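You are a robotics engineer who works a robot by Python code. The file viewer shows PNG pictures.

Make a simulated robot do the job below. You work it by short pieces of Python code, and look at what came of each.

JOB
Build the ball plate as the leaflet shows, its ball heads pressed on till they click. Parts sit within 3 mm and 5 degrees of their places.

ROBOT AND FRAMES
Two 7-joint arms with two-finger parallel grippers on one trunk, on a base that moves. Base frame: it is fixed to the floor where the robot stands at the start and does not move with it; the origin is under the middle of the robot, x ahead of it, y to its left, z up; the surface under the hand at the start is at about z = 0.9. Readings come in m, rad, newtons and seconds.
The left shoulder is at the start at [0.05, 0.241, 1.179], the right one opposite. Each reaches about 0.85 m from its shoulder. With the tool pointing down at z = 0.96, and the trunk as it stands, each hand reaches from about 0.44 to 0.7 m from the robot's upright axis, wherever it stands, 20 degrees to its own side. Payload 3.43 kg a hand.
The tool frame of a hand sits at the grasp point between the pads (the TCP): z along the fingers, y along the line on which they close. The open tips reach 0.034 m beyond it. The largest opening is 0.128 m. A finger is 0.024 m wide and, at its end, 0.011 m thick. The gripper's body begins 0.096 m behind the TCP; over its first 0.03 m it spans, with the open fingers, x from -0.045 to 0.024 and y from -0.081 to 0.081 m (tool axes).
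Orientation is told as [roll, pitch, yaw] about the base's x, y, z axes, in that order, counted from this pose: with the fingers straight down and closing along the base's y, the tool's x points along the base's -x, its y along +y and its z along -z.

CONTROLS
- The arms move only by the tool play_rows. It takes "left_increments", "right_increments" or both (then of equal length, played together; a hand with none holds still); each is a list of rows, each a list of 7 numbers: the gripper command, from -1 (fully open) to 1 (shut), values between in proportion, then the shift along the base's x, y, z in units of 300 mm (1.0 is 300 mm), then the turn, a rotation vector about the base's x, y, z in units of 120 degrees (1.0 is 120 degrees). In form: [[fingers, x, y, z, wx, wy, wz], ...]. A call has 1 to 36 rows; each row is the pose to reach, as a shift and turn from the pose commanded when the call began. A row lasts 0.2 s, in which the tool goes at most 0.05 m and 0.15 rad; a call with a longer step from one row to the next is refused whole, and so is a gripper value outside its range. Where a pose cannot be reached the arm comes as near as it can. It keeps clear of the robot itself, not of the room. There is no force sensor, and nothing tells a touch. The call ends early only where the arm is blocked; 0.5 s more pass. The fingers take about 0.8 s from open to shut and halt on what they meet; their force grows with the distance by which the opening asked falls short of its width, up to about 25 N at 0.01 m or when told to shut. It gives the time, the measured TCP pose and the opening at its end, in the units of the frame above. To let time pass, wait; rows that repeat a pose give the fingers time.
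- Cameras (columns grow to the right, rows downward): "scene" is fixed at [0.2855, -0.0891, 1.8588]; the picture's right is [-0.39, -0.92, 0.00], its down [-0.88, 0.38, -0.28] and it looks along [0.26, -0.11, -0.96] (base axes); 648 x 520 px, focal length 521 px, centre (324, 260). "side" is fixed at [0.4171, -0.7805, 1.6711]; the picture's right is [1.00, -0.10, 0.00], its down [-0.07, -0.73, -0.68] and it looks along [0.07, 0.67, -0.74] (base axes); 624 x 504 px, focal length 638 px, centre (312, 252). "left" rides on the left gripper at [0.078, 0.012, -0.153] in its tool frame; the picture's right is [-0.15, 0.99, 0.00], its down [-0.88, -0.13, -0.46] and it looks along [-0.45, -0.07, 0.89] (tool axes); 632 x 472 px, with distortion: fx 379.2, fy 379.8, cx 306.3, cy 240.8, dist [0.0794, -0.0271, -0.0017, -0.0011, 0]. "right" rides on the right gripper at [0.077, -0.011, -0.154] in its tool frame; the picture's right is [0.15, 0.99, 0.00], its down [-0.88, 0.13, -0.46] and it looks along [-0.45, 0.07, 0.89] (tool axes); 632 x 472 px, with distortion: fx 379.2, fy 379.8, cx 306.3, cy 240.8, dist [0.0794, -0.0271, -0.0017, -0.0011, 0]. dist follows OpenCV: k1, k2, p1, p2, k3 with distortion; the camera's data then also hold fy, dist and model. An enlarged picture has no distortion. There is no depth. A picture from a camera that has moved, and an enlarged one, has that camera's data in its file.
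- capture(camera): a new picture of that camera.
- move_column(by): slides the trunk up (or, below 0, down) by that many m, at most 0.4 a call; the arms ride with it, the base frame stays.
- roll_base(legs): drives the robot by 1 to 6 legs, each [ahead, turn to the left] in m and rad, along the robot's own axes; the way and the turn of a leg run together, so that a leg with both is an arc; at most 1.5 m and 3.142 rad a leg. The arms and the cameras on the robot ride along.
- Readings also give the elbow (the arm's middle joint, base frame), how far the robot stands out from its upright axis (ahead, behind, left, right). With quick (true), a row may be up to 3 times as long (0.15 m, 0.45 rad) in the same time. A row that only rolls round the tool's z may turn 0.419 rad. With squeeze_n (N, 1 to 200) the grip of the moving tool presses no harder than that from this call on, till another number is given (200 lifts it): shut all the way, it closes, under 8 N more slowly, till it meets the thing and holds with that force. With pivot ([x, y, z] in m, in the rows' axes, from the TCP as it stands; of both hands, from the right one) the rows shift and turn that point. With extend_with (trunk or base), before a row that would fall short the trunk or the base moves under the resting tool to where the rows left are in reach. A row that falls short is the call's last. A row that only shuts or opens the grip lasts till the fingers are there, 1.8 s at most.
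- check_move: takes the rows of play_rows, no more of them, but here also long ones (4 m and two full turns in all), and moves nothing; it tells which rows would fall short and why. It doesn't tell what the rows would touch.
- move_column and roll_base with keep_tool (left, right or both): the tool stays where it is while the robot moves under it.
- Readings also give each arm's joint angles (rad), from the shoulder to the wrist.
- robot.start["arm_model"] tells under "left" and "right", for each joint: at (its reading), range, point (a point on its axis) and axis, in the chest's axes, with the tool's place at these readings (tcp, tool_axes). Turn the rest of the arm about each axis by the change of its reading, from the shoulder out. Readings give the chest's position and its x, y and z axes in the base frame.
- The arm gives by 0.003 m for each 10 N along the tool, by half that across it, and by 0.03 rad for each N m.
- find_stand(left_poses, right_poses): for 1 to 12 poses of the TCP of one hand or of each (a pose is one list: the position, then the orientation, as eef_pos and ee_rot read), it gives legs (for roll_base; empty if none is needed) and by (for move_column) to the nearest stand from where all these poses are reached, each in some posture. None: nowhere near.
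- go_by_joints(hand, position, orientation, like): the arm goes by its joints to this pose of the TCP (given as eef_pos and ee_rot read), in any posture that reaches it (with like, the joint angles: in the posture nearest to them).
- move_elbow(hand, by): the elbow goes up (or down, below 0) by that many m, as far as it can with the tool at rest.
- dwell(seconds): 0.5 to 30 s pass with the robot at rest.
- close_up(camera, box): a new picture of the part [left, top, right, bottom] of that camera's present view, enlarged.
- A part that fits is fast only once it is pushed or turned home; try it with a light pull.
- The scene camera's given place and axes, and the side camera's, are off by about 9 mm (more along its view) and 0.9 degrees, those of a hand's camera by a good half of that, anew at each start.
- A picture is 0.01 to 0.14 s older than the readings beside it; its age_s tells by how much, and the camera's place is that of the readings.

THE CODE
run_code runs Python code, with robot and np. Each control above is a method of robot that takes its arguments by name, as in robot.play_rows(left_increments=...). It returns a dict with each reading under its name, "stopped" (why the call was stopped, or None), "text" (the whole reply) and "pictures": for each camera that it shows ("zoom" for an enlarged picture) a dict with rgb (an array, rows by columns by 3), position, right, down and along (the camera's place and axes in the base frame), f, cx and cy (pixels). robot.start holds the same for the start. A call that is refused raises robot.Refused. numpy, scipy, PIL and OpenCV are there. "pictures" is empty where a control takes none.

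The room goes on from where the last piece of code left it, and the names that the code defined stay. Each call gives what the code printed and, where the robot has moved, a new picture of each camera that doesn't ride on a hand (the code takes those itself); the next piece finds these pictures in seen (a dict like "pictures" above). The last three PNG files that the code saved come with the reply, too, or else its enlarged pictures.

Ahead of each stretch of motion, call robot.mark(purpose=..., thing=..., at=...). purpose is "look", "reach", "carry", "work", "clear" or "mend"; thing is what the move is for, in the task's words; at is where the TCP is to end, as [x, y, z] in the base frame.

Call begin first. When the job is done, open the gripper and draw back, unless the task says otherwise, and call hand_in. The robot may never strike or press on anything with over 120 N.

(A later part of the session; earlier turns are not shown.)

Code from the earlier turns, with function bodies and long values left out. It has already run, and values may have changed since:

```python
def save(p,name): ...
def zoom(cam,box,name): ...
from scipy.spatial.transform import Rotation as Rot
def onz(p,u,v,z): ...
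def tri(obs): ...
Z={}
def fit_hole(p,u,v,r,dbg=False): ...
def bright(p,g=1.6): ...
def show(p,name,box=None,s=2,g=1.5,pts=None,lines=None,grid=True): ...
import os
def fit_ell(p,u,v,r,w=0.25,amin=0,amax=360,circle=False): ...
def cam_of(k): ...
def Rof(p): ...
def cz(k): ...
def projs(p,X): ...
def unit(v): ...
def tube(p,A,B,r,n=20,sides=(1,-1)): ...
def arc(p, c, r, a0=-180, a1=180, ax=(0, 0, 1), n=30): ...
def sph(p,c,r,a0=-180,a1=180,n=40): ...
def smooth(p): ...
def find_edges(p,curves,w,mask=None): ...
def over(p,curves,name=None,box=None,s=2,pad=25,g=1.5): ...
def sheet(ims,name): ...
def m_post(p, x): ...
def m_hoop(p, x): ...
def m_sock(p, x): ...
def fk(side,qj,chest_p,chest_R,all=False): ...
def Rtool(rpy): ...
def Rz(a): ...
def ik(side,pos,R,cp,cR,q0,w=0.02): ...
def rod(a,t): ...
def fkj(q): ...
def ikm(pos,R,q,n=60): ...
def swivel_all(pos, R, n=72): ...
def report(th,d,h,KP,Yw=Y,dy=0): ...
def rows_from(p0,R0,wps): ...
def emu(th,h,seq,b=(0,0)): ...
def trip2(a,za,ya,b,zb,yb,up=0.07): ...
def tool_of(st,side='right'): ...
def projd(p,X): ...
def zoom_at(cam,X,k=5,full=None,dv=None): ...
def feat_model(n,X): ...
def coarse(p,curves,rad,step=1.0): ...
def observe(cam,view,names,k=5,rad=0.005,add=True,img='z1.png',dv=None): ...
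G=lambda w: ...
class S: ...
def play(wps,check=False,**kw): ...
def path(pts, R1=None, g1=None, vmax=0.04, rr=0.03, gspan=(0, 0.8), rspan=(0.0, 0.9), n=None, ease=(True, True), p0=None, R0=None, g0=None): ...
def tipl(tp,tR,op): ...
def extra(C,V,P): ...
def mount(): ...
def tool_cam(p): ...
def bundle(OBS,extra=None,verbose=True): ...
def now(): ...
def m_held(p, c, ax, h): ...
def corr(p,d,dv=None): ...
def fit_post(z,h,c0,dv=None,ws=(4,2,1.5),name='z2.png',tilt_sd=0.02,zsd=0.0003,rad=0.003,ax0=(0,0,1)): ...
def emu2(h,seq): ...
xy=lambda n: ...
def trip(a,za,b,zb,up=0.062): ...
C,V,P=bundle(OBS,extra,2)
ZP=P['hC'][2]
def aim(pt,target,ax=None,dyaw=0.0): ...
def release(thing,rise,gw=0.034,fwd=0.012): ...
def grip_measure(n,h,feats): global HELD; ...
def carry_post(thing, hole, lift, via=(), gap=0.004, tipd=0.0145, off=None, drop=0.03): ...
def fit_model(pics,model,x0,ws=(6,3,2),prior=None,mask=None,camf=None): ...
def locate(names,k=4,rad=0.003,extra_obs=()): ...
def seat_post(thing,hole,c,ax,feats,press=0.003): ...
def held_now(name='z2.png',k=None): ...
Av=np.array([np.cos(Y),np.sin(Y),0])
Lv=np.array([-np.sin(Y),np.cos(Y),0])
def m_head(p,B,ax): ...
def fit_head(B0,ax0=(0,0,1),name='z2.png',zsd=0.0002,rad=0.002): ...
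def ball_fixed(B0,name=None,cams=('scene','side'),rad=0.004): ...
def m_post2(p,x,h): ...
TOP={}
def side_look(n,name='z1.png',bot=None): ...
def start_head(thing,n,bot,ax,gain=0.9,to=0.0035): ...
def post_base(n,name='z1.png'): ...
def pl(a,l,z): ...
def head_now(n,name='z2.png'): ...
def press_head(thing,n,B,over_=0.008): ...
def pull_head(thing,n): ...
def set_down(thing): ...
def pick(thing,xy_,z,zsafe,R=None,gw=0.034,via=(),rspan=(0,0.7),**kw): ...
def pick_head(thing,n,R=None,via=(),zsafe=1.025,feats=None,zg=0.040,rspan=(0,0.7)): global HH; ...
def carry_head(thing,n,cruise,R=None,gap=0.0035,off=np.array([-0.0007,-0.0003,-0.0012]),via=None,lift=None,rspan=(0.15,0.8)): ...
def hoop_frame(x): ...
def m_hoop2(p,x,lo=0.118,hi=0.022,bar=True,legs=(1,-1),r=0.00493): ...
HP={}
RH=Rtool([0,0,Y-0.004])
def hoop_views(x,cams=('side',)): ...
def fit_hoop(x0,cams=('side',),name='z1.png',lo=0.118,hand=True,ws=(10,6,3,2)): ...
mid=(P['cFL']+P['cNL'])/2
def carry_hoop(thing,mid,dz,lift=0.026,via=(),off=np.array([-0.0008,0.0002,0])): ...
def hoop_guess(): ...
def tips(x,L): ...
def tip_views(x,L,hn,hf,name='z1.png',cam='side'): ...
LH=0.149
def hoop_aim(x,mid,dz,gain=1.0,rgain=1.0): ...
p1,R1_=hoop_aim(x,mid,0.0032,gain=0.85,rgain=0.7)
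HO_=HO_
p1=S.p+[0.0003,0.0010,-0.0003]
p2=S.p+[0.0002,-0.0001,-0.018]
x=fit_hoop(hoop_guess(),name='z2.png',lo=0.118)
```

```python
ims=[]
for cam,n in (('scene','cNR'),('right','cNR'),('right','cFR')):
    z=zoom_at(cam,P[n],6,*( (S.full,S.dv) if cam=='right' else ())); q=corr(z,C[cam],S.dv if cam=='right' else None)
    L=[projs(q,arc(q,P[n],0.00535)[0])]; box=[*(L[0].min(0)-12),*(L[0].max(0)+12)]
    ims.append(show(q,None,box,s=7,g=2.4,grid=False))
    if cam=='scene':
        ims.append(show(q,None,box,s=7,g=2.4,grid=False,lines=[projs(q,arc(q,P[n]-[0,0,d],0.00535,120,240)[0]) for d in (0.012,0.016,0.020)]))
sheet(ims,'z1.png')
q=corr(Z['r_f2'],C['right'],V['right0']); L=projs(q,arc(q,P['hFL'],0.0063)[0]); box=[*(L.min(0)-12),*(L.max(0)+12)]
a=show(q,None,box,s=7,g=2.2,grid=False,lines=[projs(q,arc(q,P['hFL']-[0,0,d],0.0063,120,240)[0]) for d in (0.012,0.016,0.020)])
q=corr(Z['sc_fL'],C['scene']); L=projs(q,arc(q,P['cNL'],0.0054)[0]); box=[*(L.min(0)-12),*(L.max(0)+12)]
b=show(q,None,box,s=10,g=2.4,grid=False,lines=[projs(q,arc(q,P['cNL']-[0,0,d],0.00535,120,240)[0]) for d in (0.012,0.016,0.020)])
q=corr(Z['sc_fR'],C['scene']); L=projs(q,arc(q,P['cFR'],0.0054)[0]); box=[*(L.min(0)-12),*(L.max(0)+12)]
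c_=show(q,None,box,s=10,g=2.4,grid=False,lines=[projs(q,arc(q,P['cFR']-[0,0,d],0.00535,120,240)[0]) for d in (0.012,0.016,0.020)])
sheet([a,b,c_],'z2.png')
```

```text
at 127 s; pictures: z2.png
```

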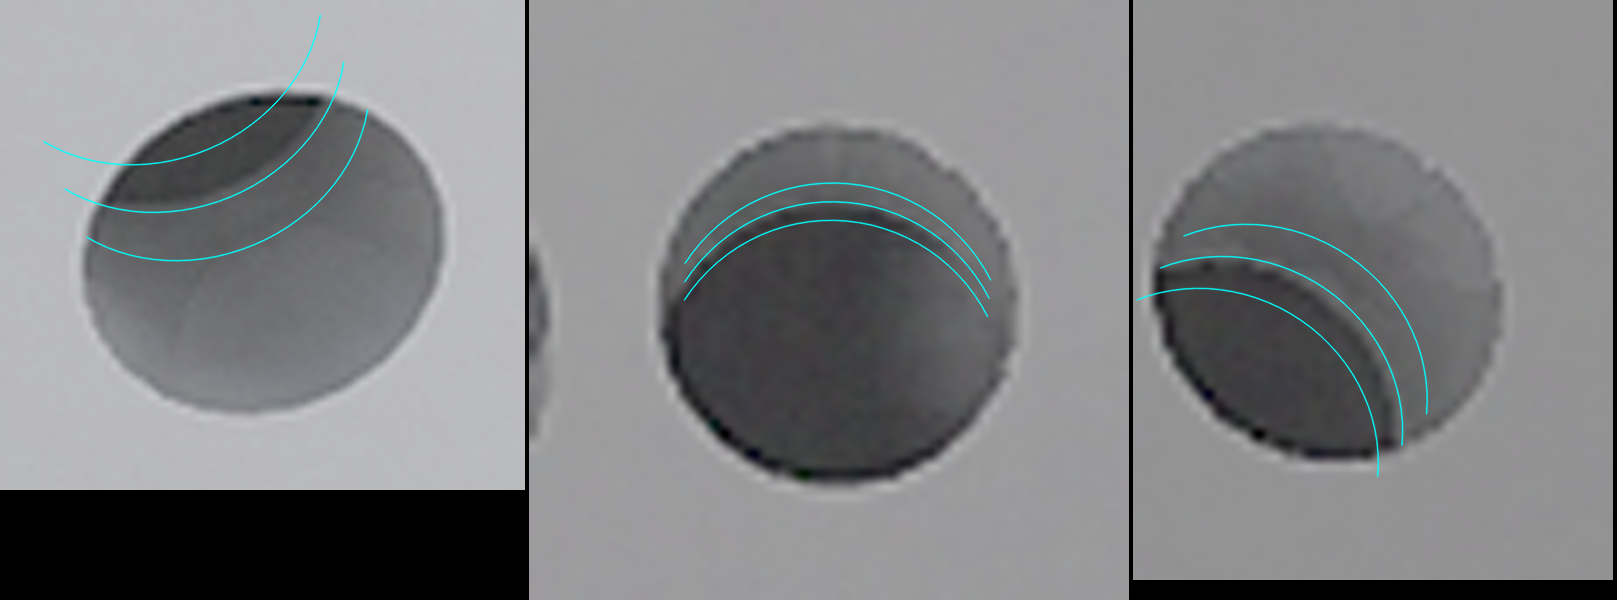

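```python
def release_hoop(thing,unload,top):
    p0=S.p+[0,0,unload]
    robot.mark(purpose='clear',thing=thing,at=top.tolist())
    w=[(1,p0,S.R),(G(0.028),p0,S.R)]+path([p0+[0,0,0.035],top],p0=p0,g0=G(0.028),vmax=0.03,rr=0.012)
    return play(w)
st=release_hoop('left hoop',0.0045,S.p+[0,0,0.052]+Av*0.008)
c=HP['R'][:3]
st=pick('right hoop',c[:2],c[2]+0.008,1.096,R=RH,gw=0.028,via=[np.r_[c[:2],1.106]-Av*0.075+Lv*0.012]); f=now(); save(f,'r.png')
def hoop_fixed(c0,name,cams=('scene','side')):
    qs=[corr(zoom_at(cn,c0-[0,0,0.065],4.6),C[cn]) for cn in cams]
    x,i=fit_model(qs,m_hoop2,[*c0,0,0,0],ws=(10,6,3,2),prior=lambda x:(x[:3]-c0)/0.005)
    sheet([over(q,m_hoop2(q,x),s=1.6) for q in qs],name); return x,i
c0=np.r_[mid[:2],1.0542]; x,i=hoop_fixed(c0,'z1.png'); print('left hoop',(x[:3]-c0)*1000,np.degrees(x[3:]),i['med'],i['inl'])
```

```text
t 128.7 stopped None | tcp [ 0.4537 -0.1665  1.1083] meas-cmd mm [-1.3  2.5 -0.2] rot [-0.0015  0.0045  0.0005] open 0.0277 chest z 1.1185 q [0.021, 1.993, 0.511, 1.981, -0.951, 1.833, -1.677]
t 132.3 stopped None | tcp [ 0.5896 -0.4731  1.0622] meas-cmd mm [0.4 0.2 0.7] rot [0.0022 0.0003 0.003 ] open 0.0085 chest z 1.118 q [0.265, 1.958, -0.255, 1.072, -1.251, 1.772, -2.847]
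   tool [ 0.5888 -0.4726  1.0625] off mm [-0.41  0.7   0.98] roff [0.001  0.0001 0.0025]
left hoop [-0.0541  0.207  -0.0086] [ 0.0024 -0.0064  0.0974] 0.21284525458138212 0.9353233830845771
at 132 s; pictures: scene, side, r.png, z1.png
```

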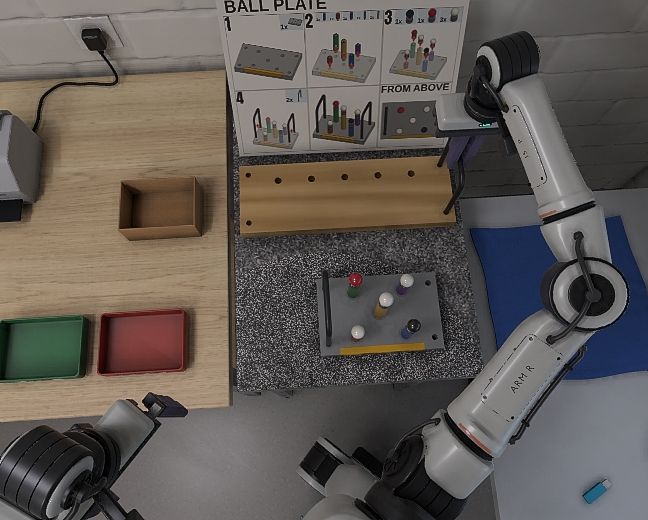

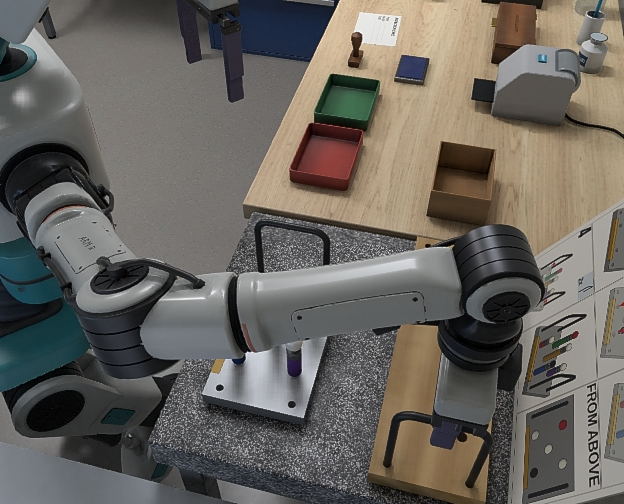

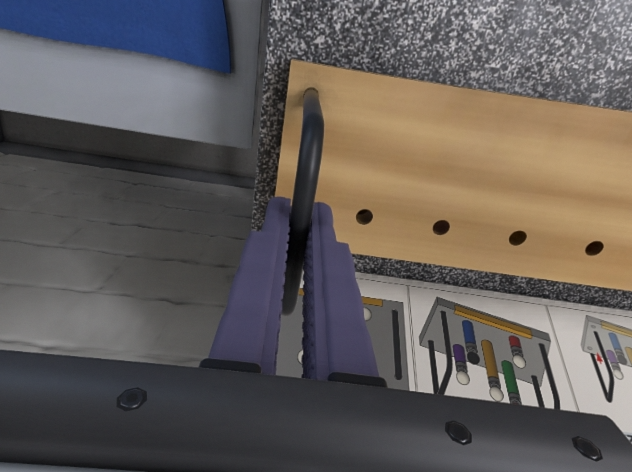

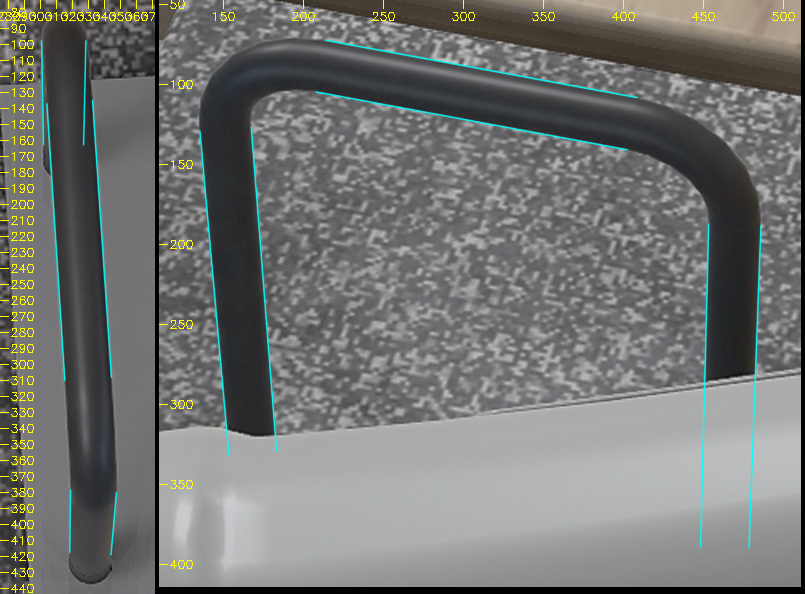

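```python
S.dv=np.zeros(6); S.ta,S.tb=S.a,S.b
cH,RHo=hoop_frame(HP['R']); HO_=dict(c=S.tb.T@(cH-np.r_[0.5892,-0.4729,1.062]),R=S.tb.T@RHo); HO_['c'][1]=0; print(HO_)
mid=(P['cFR']+P['cNR'])/2
st=carry_hoop('right hoop',mid,0.0215,lift=0.028,off=np.array([-0.0014,-0.0002,0]))
if st is not None:
    f=now(); save(f,'r.png')
    locate(['cNL','cFL','Bred'])
    x=fit_hoop(hoop_guess(),name='z2.png',lo=0.135); tip_views(x,LH,'cNR','cFR')
```

```text
{'c': array([-0.0001,  0.    ,  0.009 ]), 'R': array([[-1.    , -0.0026,  0.001 ],
       [-0.0026,  1.    ,  0.0016],
       [-0.001 ,  0.0016, -1.    ]])}
t 135.4 stopped None | tcp [ 0.3832 -0.3462  1.0849] meas-cmd mm [-1.5  0.3  1. ] rot [ 0.0013 -0.0005 -0.0043] open 0.0085 chest z 1.1188 q [1.028, 2.398, -0.658, 2.096, -0.958, 1.782, -2.332]
   tool [ 0.3829 -0.3461  1.0838] off mm [-1.82  0.43 -0.07] roff [ 0.0002  0.001  -0.006 ]
   located by {'cNL': 0.5, 'cFL': 0.5, 'Bred': 0.3} dv [-0.24 -0.73  0.68 -1.3  -0.63  0.42]
   true tool [ 0.3826 -0.3469  1.0845] true-cmd mm [-2.06 -0.3   0.6 ] rot [-0.0011  0.0003 -0.0055]
   hoop [ 0.3815 -0.3464  1.075   0.0013 -0.0011  0.0019] 0.2 0.98 182 sd [0.     0.     0.0001 0.0004 0.0005 0.0009]
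near tip - hole mm [-1.66  0.57  5.48] far [-1.62  0.61  5.54]
at 135 s; pictures: scene, side, r.png, z2.png, z1.png
```

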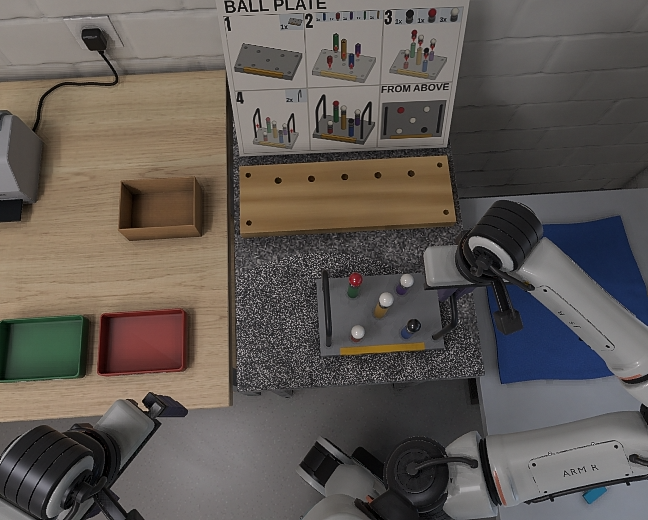

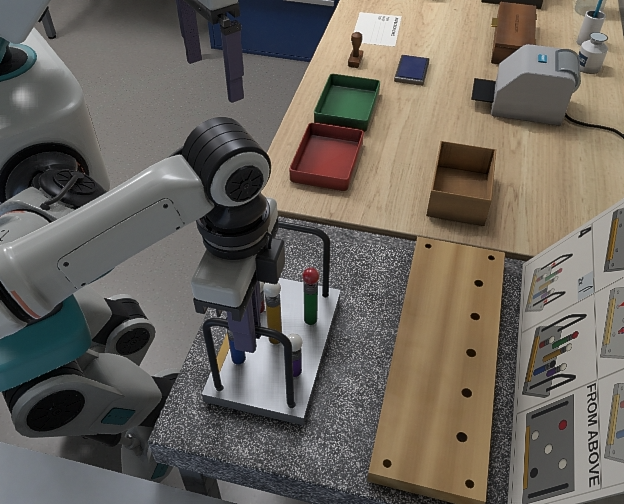

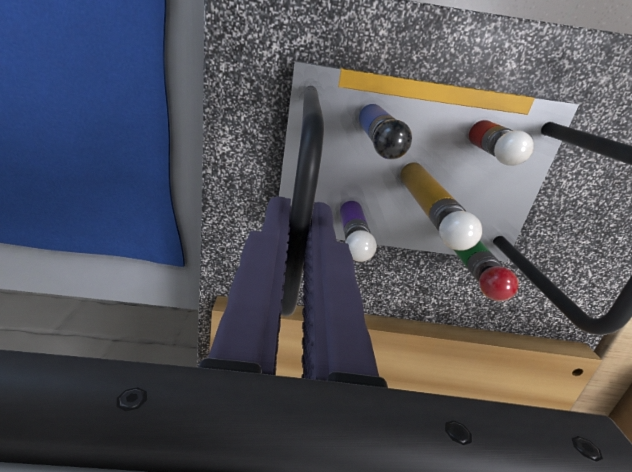

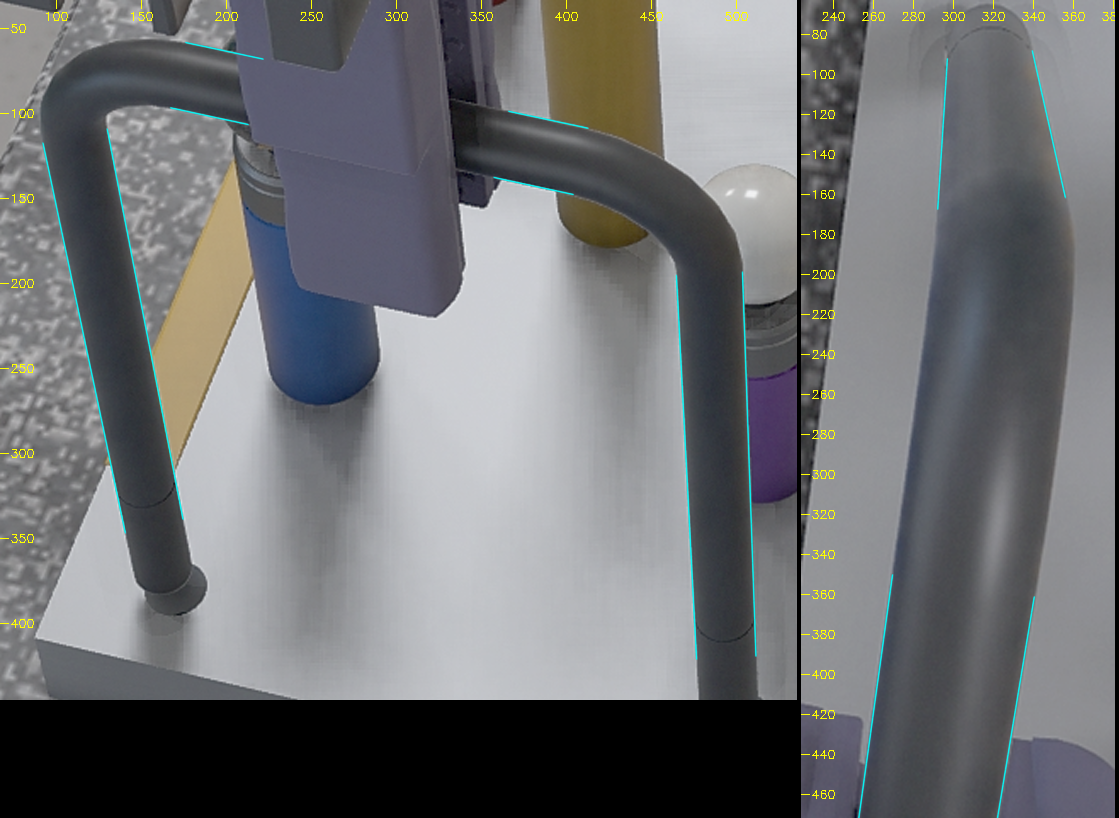

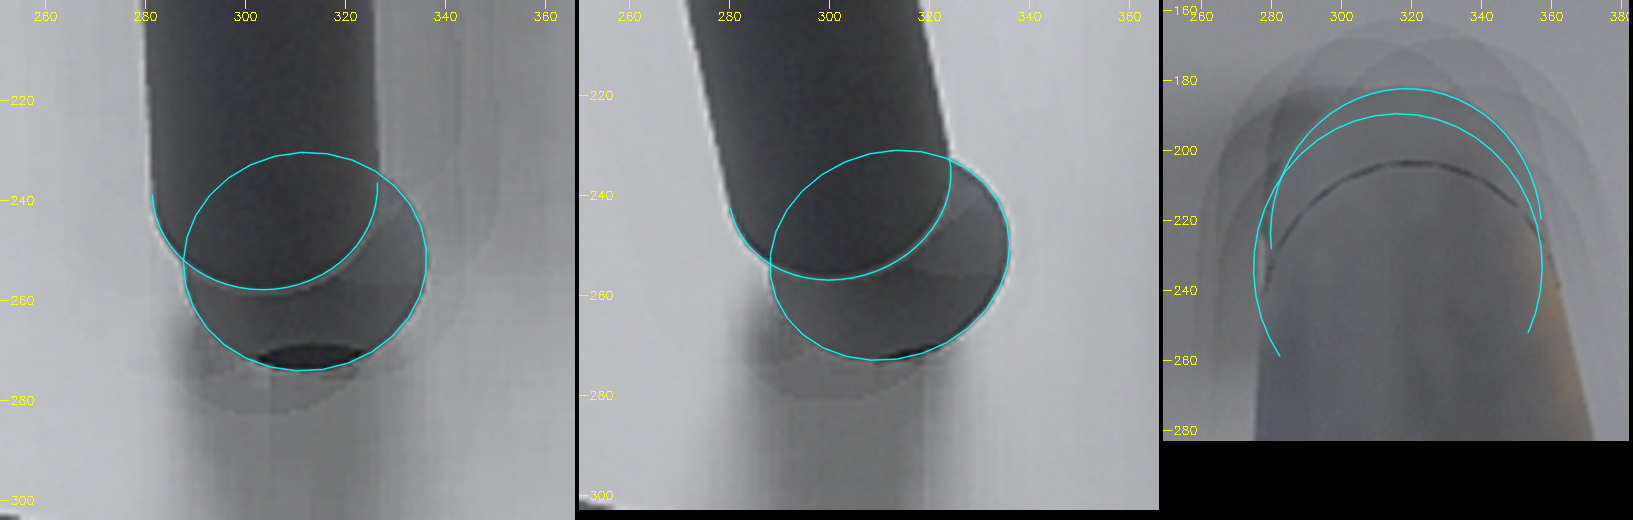

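```python
p1=S.p+[0.00135,-0.0005,-0.0022]; p2=p1-[0,0,0.0065]
robot.mark(purpose='carry',thing='right hoop',at=p2.tolist())
st=play([(1,p1,S.R),(1,p1-[0,0,0.002],S.R),(1,p2,S.R)]); now(); locate(['cNL','cFL','Bred'])
x=fit_hoop(hoop_guess(),name=None,lo=0.135); tip_views(x,LH,'cNR','cFR')
```

```text
t 136.4 stopped None | tcp [ 0.3846 -0.3472  1.075 ] meas-cmd mm [-1.5 -0.2 -0.2] rot [ 0.0013 -0.0005 -0.0043] open 0.0085 chest z 1.1188 q [1.038, 2.393, -0.686, 2.11, -0.976, 1.763, -2.328]
   tool [ 0.3849 -0.3468  1.0758] off mm [-1.15  0.24  0.58] roff [ 0.0004  0.0002 -0.005 ]
   located by {'cNL': 0.4, 'cFL': 0.3, 'Bred': 0.4} dv [-0.45 -0.45  0.17 -2.19 -0.17 -0.77]
   true tool [ 0.3845 -0.3473  1.076 ] true-cmd mm [-1.6  -0.21  0.75] rot [-0.0018  0.0001 -0.0058]
   hoop [ 0.3833 -0.3468  1.0663  0.0003 -0.0017  0.0015] 0.2 0.96 183 sd [0.     0.     0.0001 0.0004 0.0005 0.0009]
near tip - hole mm [ 0.21  0.03 -3.23] far [ 0.24  0.03 -3.09]
at 136 s; pictures: scene, side, z1.png
```

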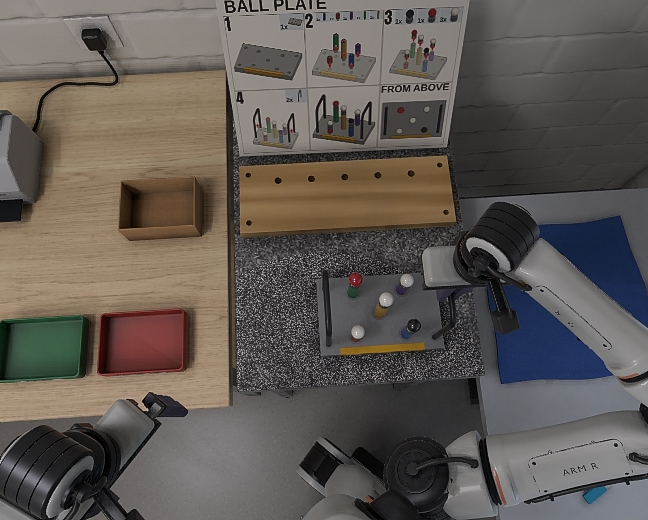

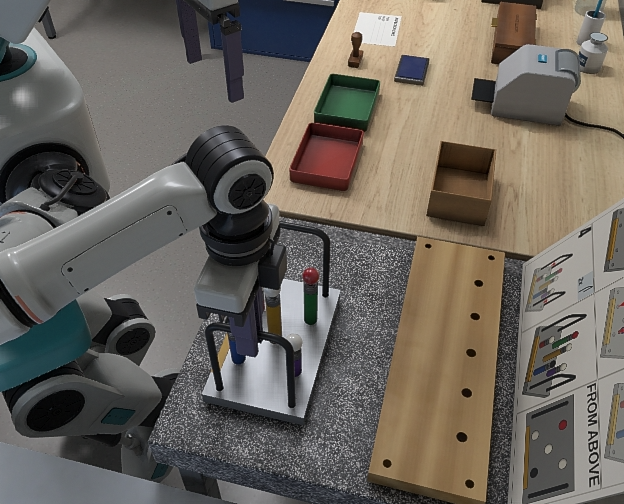

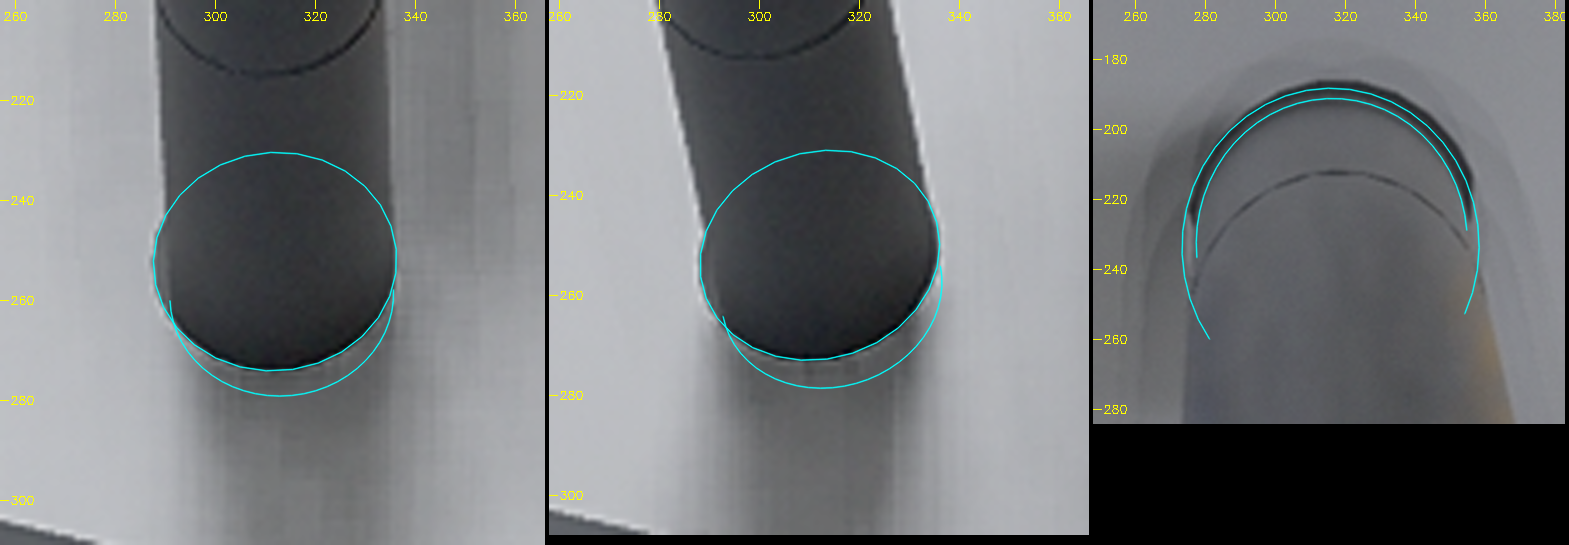

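```python
p2=S.p+[-0.0001,0,-0.0165]
robot.mark(purpose='work',thing='right hoop',at=(p2+[0,0,0.0045]).tolist())
st=play(path([p2],n=5)); now(); locate(['cNL','cFL','Bred'])
x=fit_hoop(hoop_guess(),name=None,lo=0.118); tip_views(x,LH,'cNR','cFR')
```

```text
t 137.5 stopped None | tcp [ 0.3859 -0.3461  1.0623] meas-cmd mm [-0.1  0.9  3.6] rot [ 0.0013 -0.0005 -0.0043] open 0.0085 chest z 1.119 q [1.056, 2.391, -0.733, 2.138, -1.002, 1.733, -2.327]
   tool [ 0.3848 -0.3475  1.0625] off mm [-1.13 -0.48  3.82] roff [ 0.001  -0.0017 -0.0038]
   located by {'cNL': 0.3, 'cFL': 0.6, 'Bred': 0.8} dv [-0.37  0.39  0.5  -3.26  1.12 -2.04]
   true tool [ 0.3845 -0.3471  1.063 ] true-cmd mm [-1.49 -0.09  4.32] rot [-0.0023 -0.0006 -0.0059]
   hoop [ 0.3833 -0.3467  1.0535 -0.0006 -0.0019  0.0014] 0.2 0.98 183 sd [0.     0.     0.0001 0.0005 0.0006 0.0009]
near tip - hole mm [  0.21   0.01 -16.1 ] far [  0.23  -0.   -15.92]
at 138 s; pictures: scene, side, z1.png
```

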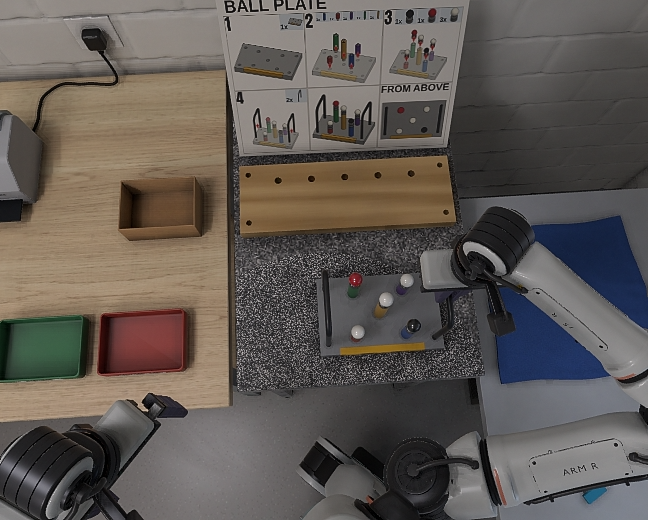

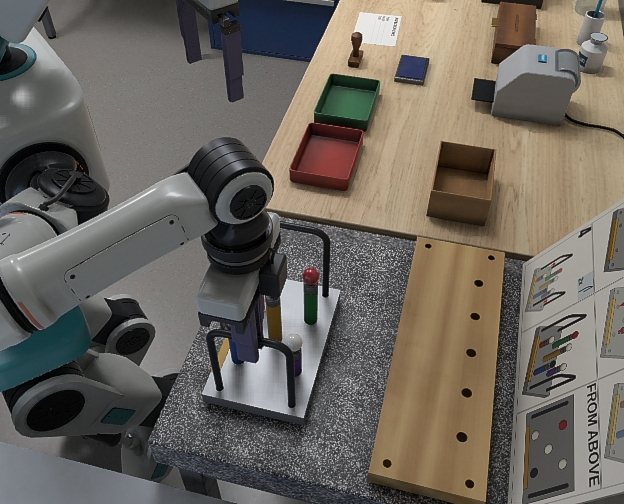

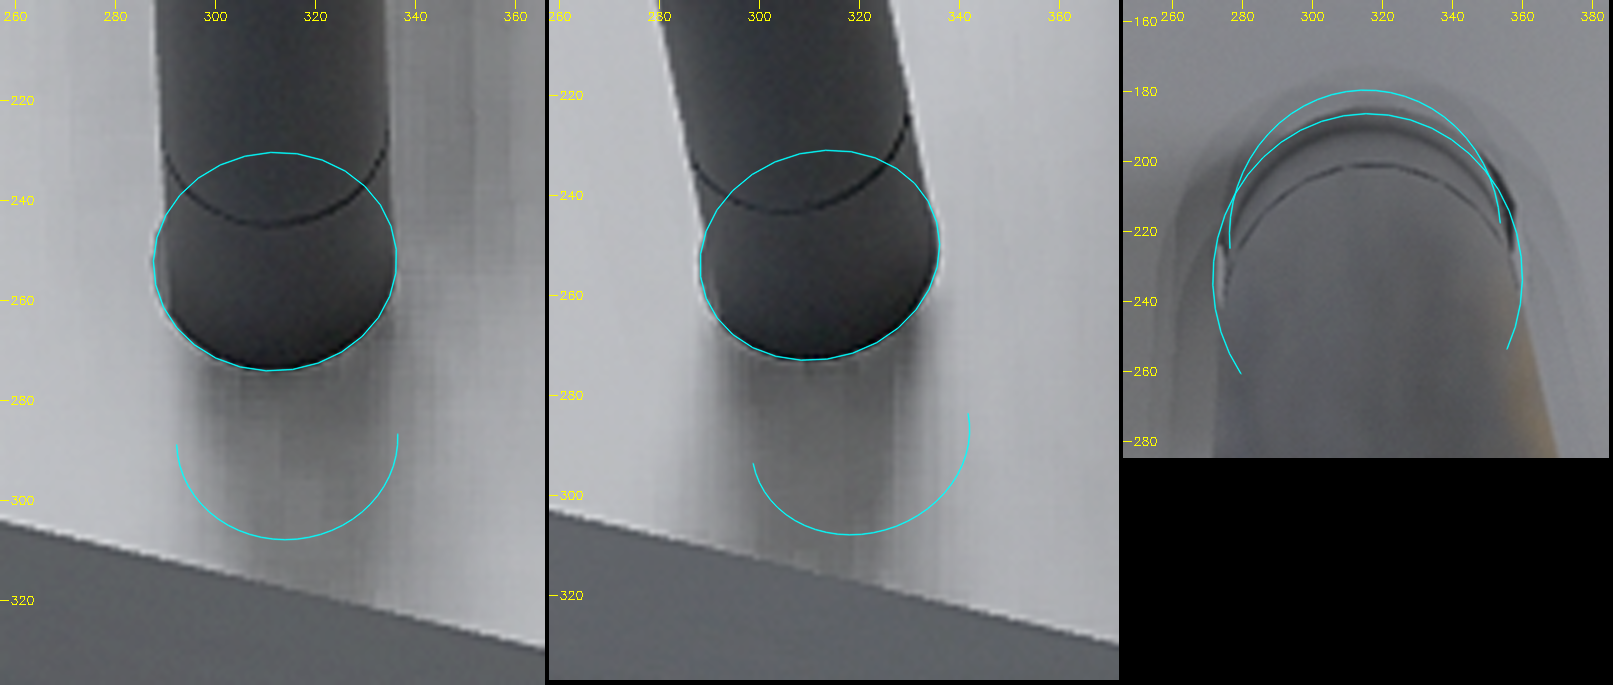

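```python
p0=S.p+[0,0,0.003]
for top in (np.r_[p0[:2]+[0.0,-0.015],1.20],np.r_[p0[:2]+[0.0,-0.015],1.17],np.r_[p0[:2]+[0.02,-0.02],1.15]):
    w=[(1,p0,S.R),(G(0.028),p0,S.R)]+path([p0+[0,0,0.06],top],p0=p0,g0=G(0.028),g1=-1.0,gspan=(0.35,0.9),vmax=0.035,rr=0.02)
    t=play(w,check=True); print(top,t[:120])
    if 'every' in t: break
robot.mark(purpose='clear',thing='right hoop',at=top.tolist())
st=play(w); f=now(); save(f,'r.png')
a=zoom('scene',[300,245,470,375],'a.png'); show(a,'z1.png',s=1.6,grid=False)
a=zoom('side',[170,200,380,430],'a.png'); show(a,'z2.png',s=1.8,grid=False); os.remove('a.png')
```

```text
[ 0.386 -0.362  1.2  ] every row is in reach
t 140.0 stopped None | tcp [ 0.3854 -0.3611  1.1999] meas-cmd mm [-0.6  0.9 -0.1] rot [ 0.0035 -0.0002  0.0037] open 0.128 chest z 1.1189 q [0.81, 2.433, -0.346, 1.735, -0.829, 2.021, -2.45]
   tool [ 0.3855 -0.361   1.1969] off mm [-0.5   1.06 -3.1 ] roff [0.0042 0.0021 0.0046]
at 140 s; pictures: scene, side, r.png, z1.png, z2.png
```

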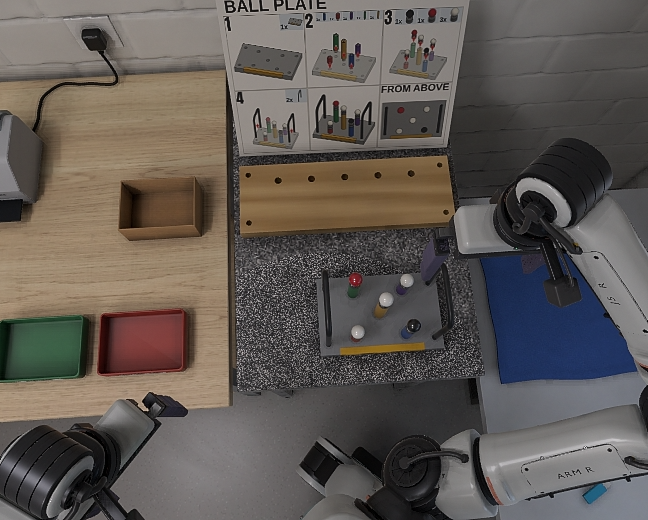

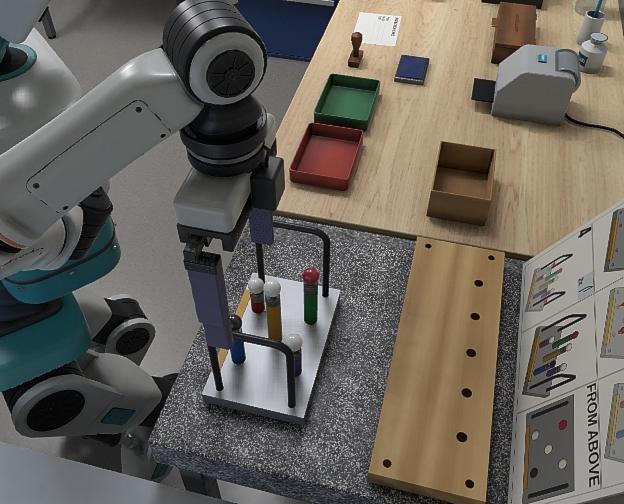

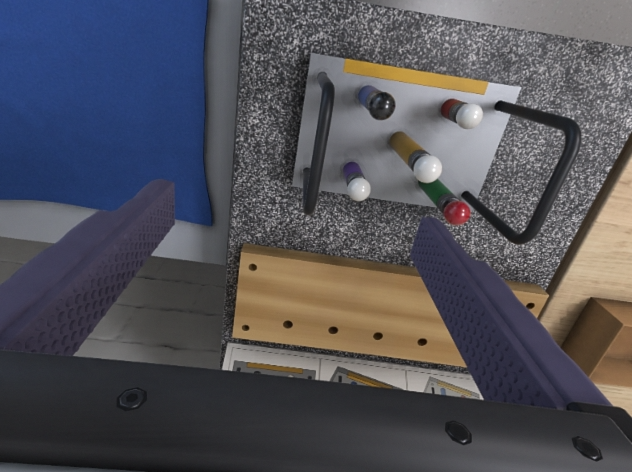

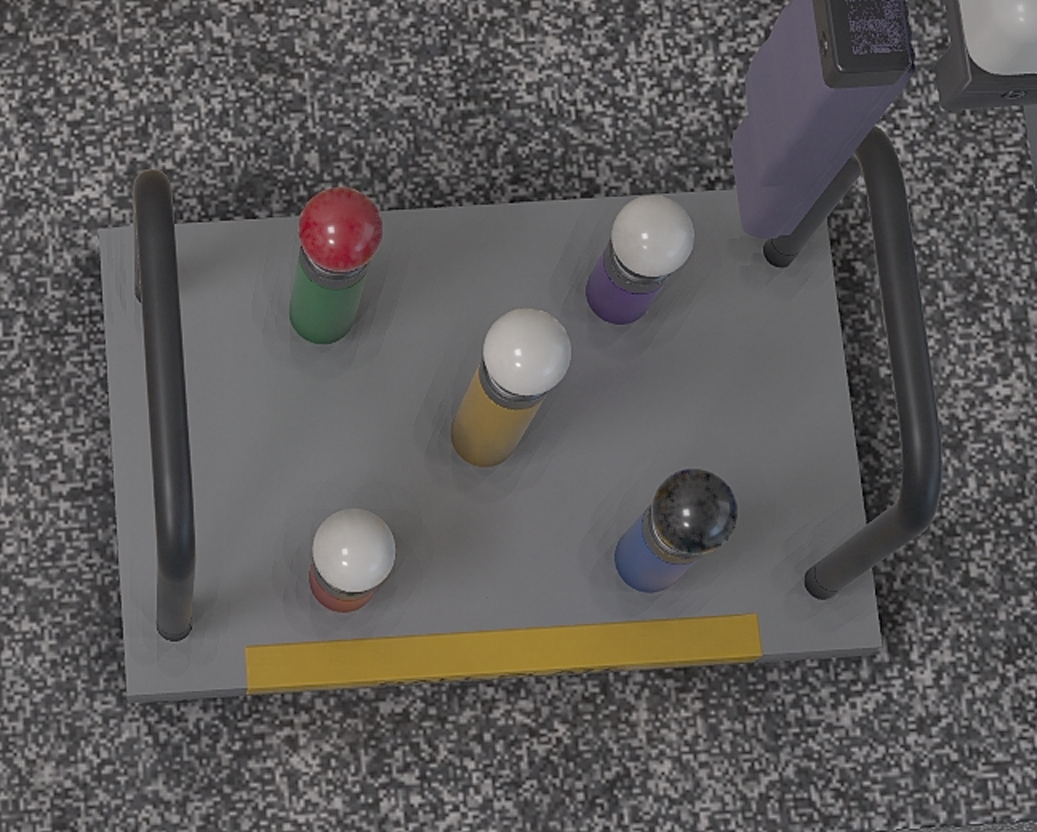

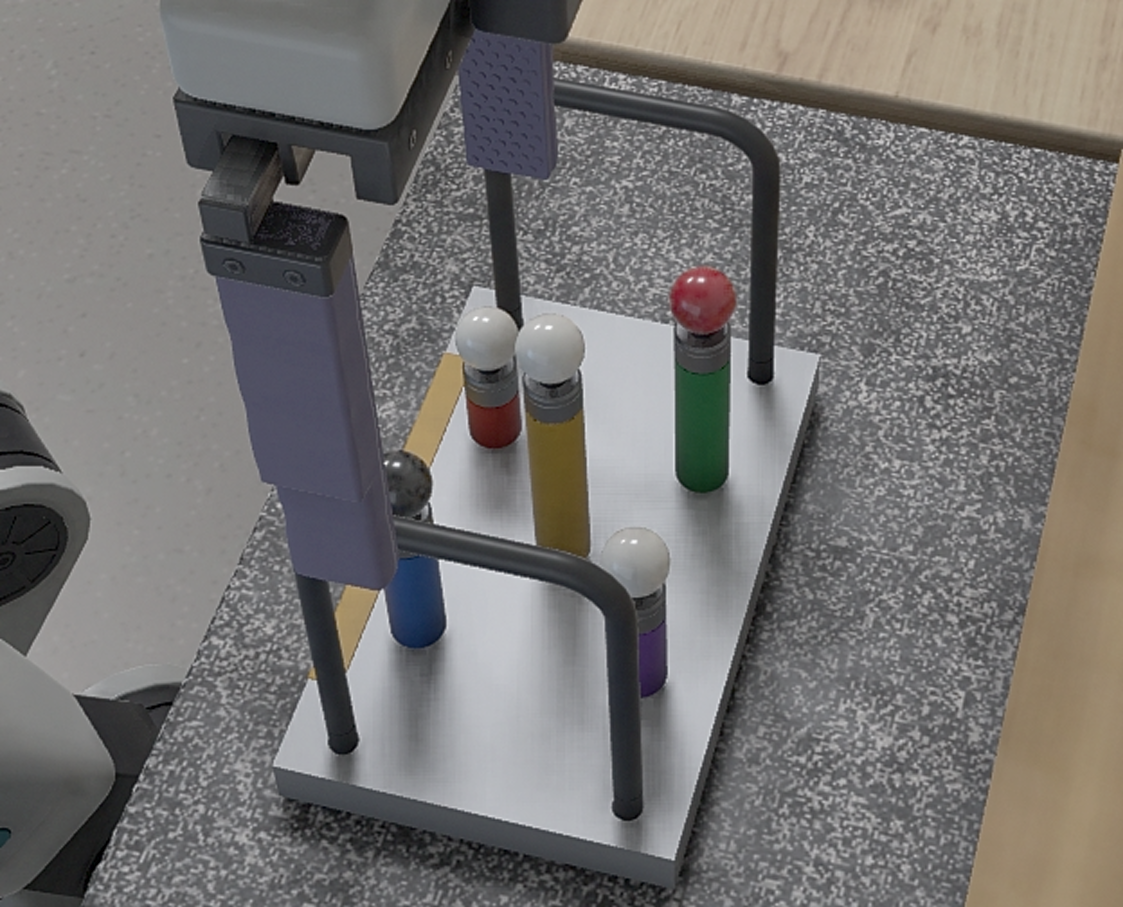

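```python
try:
    x,i=hoop_fixed(np.r_[((P['cFR']+P['cNR'])/2)[:2],1.0542],'z1.png')
    print('right hoop',np.round(x[:3],4),np.round(np.degrees(x[3:]),2), 'target',np.round(((P['cFR']+P['cNR'])/2)[:2],4))
except Exception as e:
    print('hoop err',repr(e))
for n in ['red','blue','yellow','purple','green']:
    try:
        r=ball_fixed(TOP[n]+np.array([0,0,0.028]),'b_'+n+'.png')
        print(n,r, 'TOP',np.round(TOP[n],4))
    except Exception as e:
        print(n,'err',repr(e))
from PIL import Image
a=robot.capture(camera='scene')['pictures']['scene']['rgb']
b=robot.capture(camera='side')['pictures']['side']['rgb']
Image.fromarray(a).save('f_scene.png');Image.fromarray(b).save('f_side.png')
```

```text
right hoop [ 0.3834 -0.3469  1.0541] [-0.71 -0.14  0.02] target [ 0.3834 -0.3468]
red (array([ 0.3917, -0.2007,  0.9738]), {'med': 0.19292096019746868, 'inl': 0.9642857142857143, 'n': 112, 'sd': array([0.    , 0.    , 0.0001])}) TOP [ 0.3918 -0.2003  0.9456]
blue (array([ 0.3618, -0.2854,  1.0033]), {'med': 0.4046559532205442, 'inl': 0.8260869565217391, 'n': 92, 'sd': array([0.    , 0.    , 0.0001])}) TOP [ 0.3619 -0.2854  0.9757]
yellow (array([ 0.4144, -0.2568,  1.0339]), {'med': 0.33557843532449855, 'inl': 0.905982905982906, 'n': 117, 'sd': array([0.    , 0.    , 0.0001])}) TOP [ 0.4146 -0.2568  1.0057]
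purple (array([ 0.438 , -0.3124,  0.9888]), {'med': 0.2772258773926058, 'inl': 0.963963963963964, 'n': 111, 'sd': array([0., 0., 0.])}) TOP [ 0.4383 -0.3123  0.9607]
green (array([ 0.4676, -0.2274,  1.0186]), {'med': 0.4041210117031992, 'inl': 0.8348623853211009, 'n': 109, 'sd': array([0.    , 0.    , 0.0001])}) TOP [ 0.4684 -0.2272  0.9906]
at 140 s; pictures: b_green.png, f_scene.png, f_side.png
```

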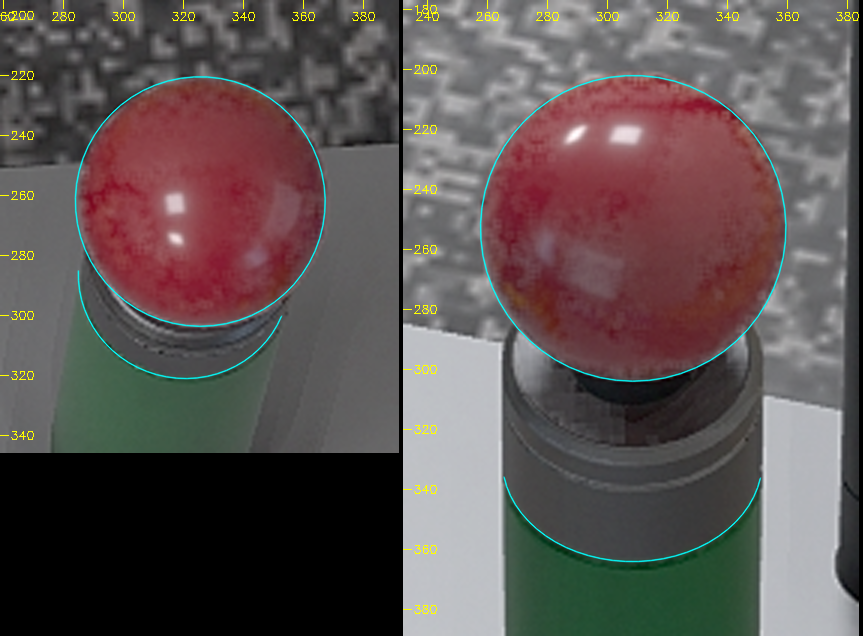

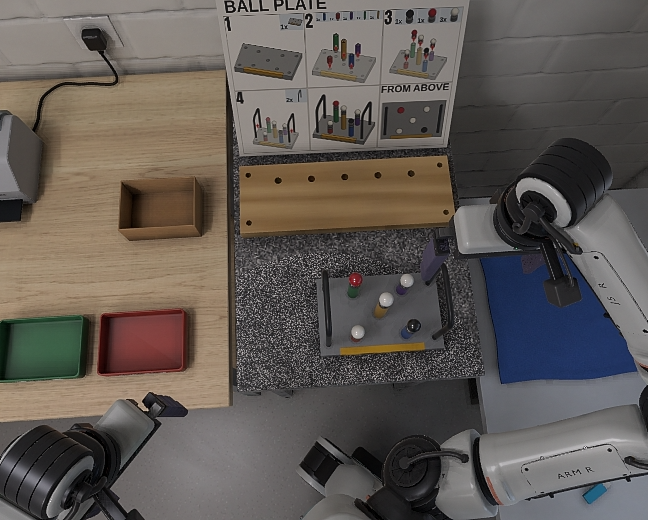

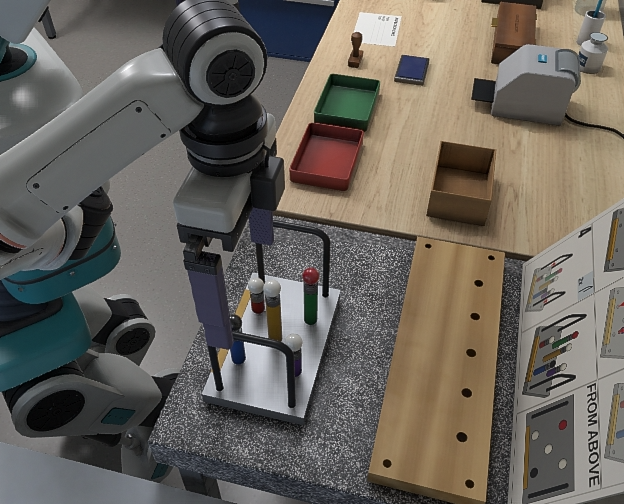

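```python
a=robot.close_up(camera='scene',box=[215,0,475,165])['pictures']['zoom']['rgb']
Image.fromarray(a).save('g1.png')
b=robot.close_up(camera='scene',box=[300,245,470,375])['pictures']['zoom']['rgb']
Image.fromarray(b).save('g2.png')
```

```text
at 140 s; pictures: g1.png, g2.png
```

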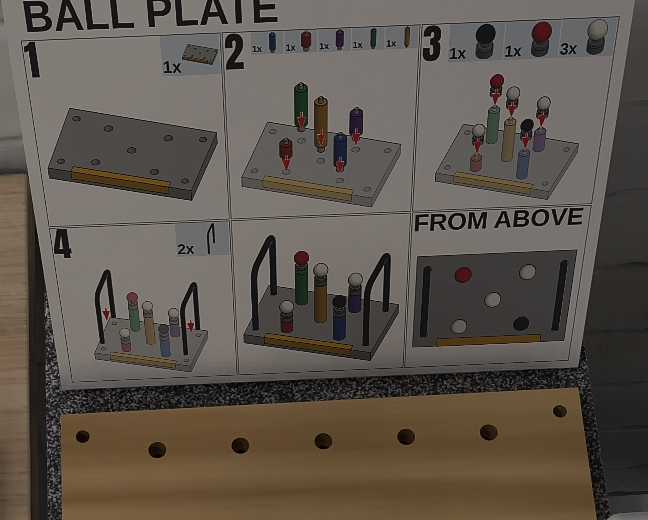

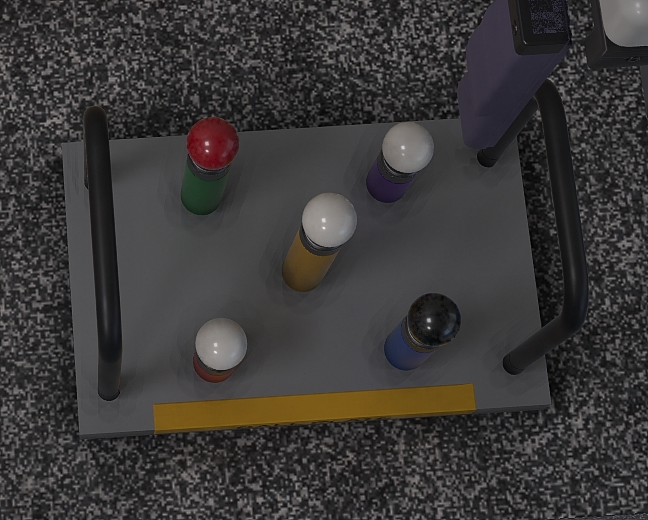

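Request:
hand_in()

```text
Handed in.
```

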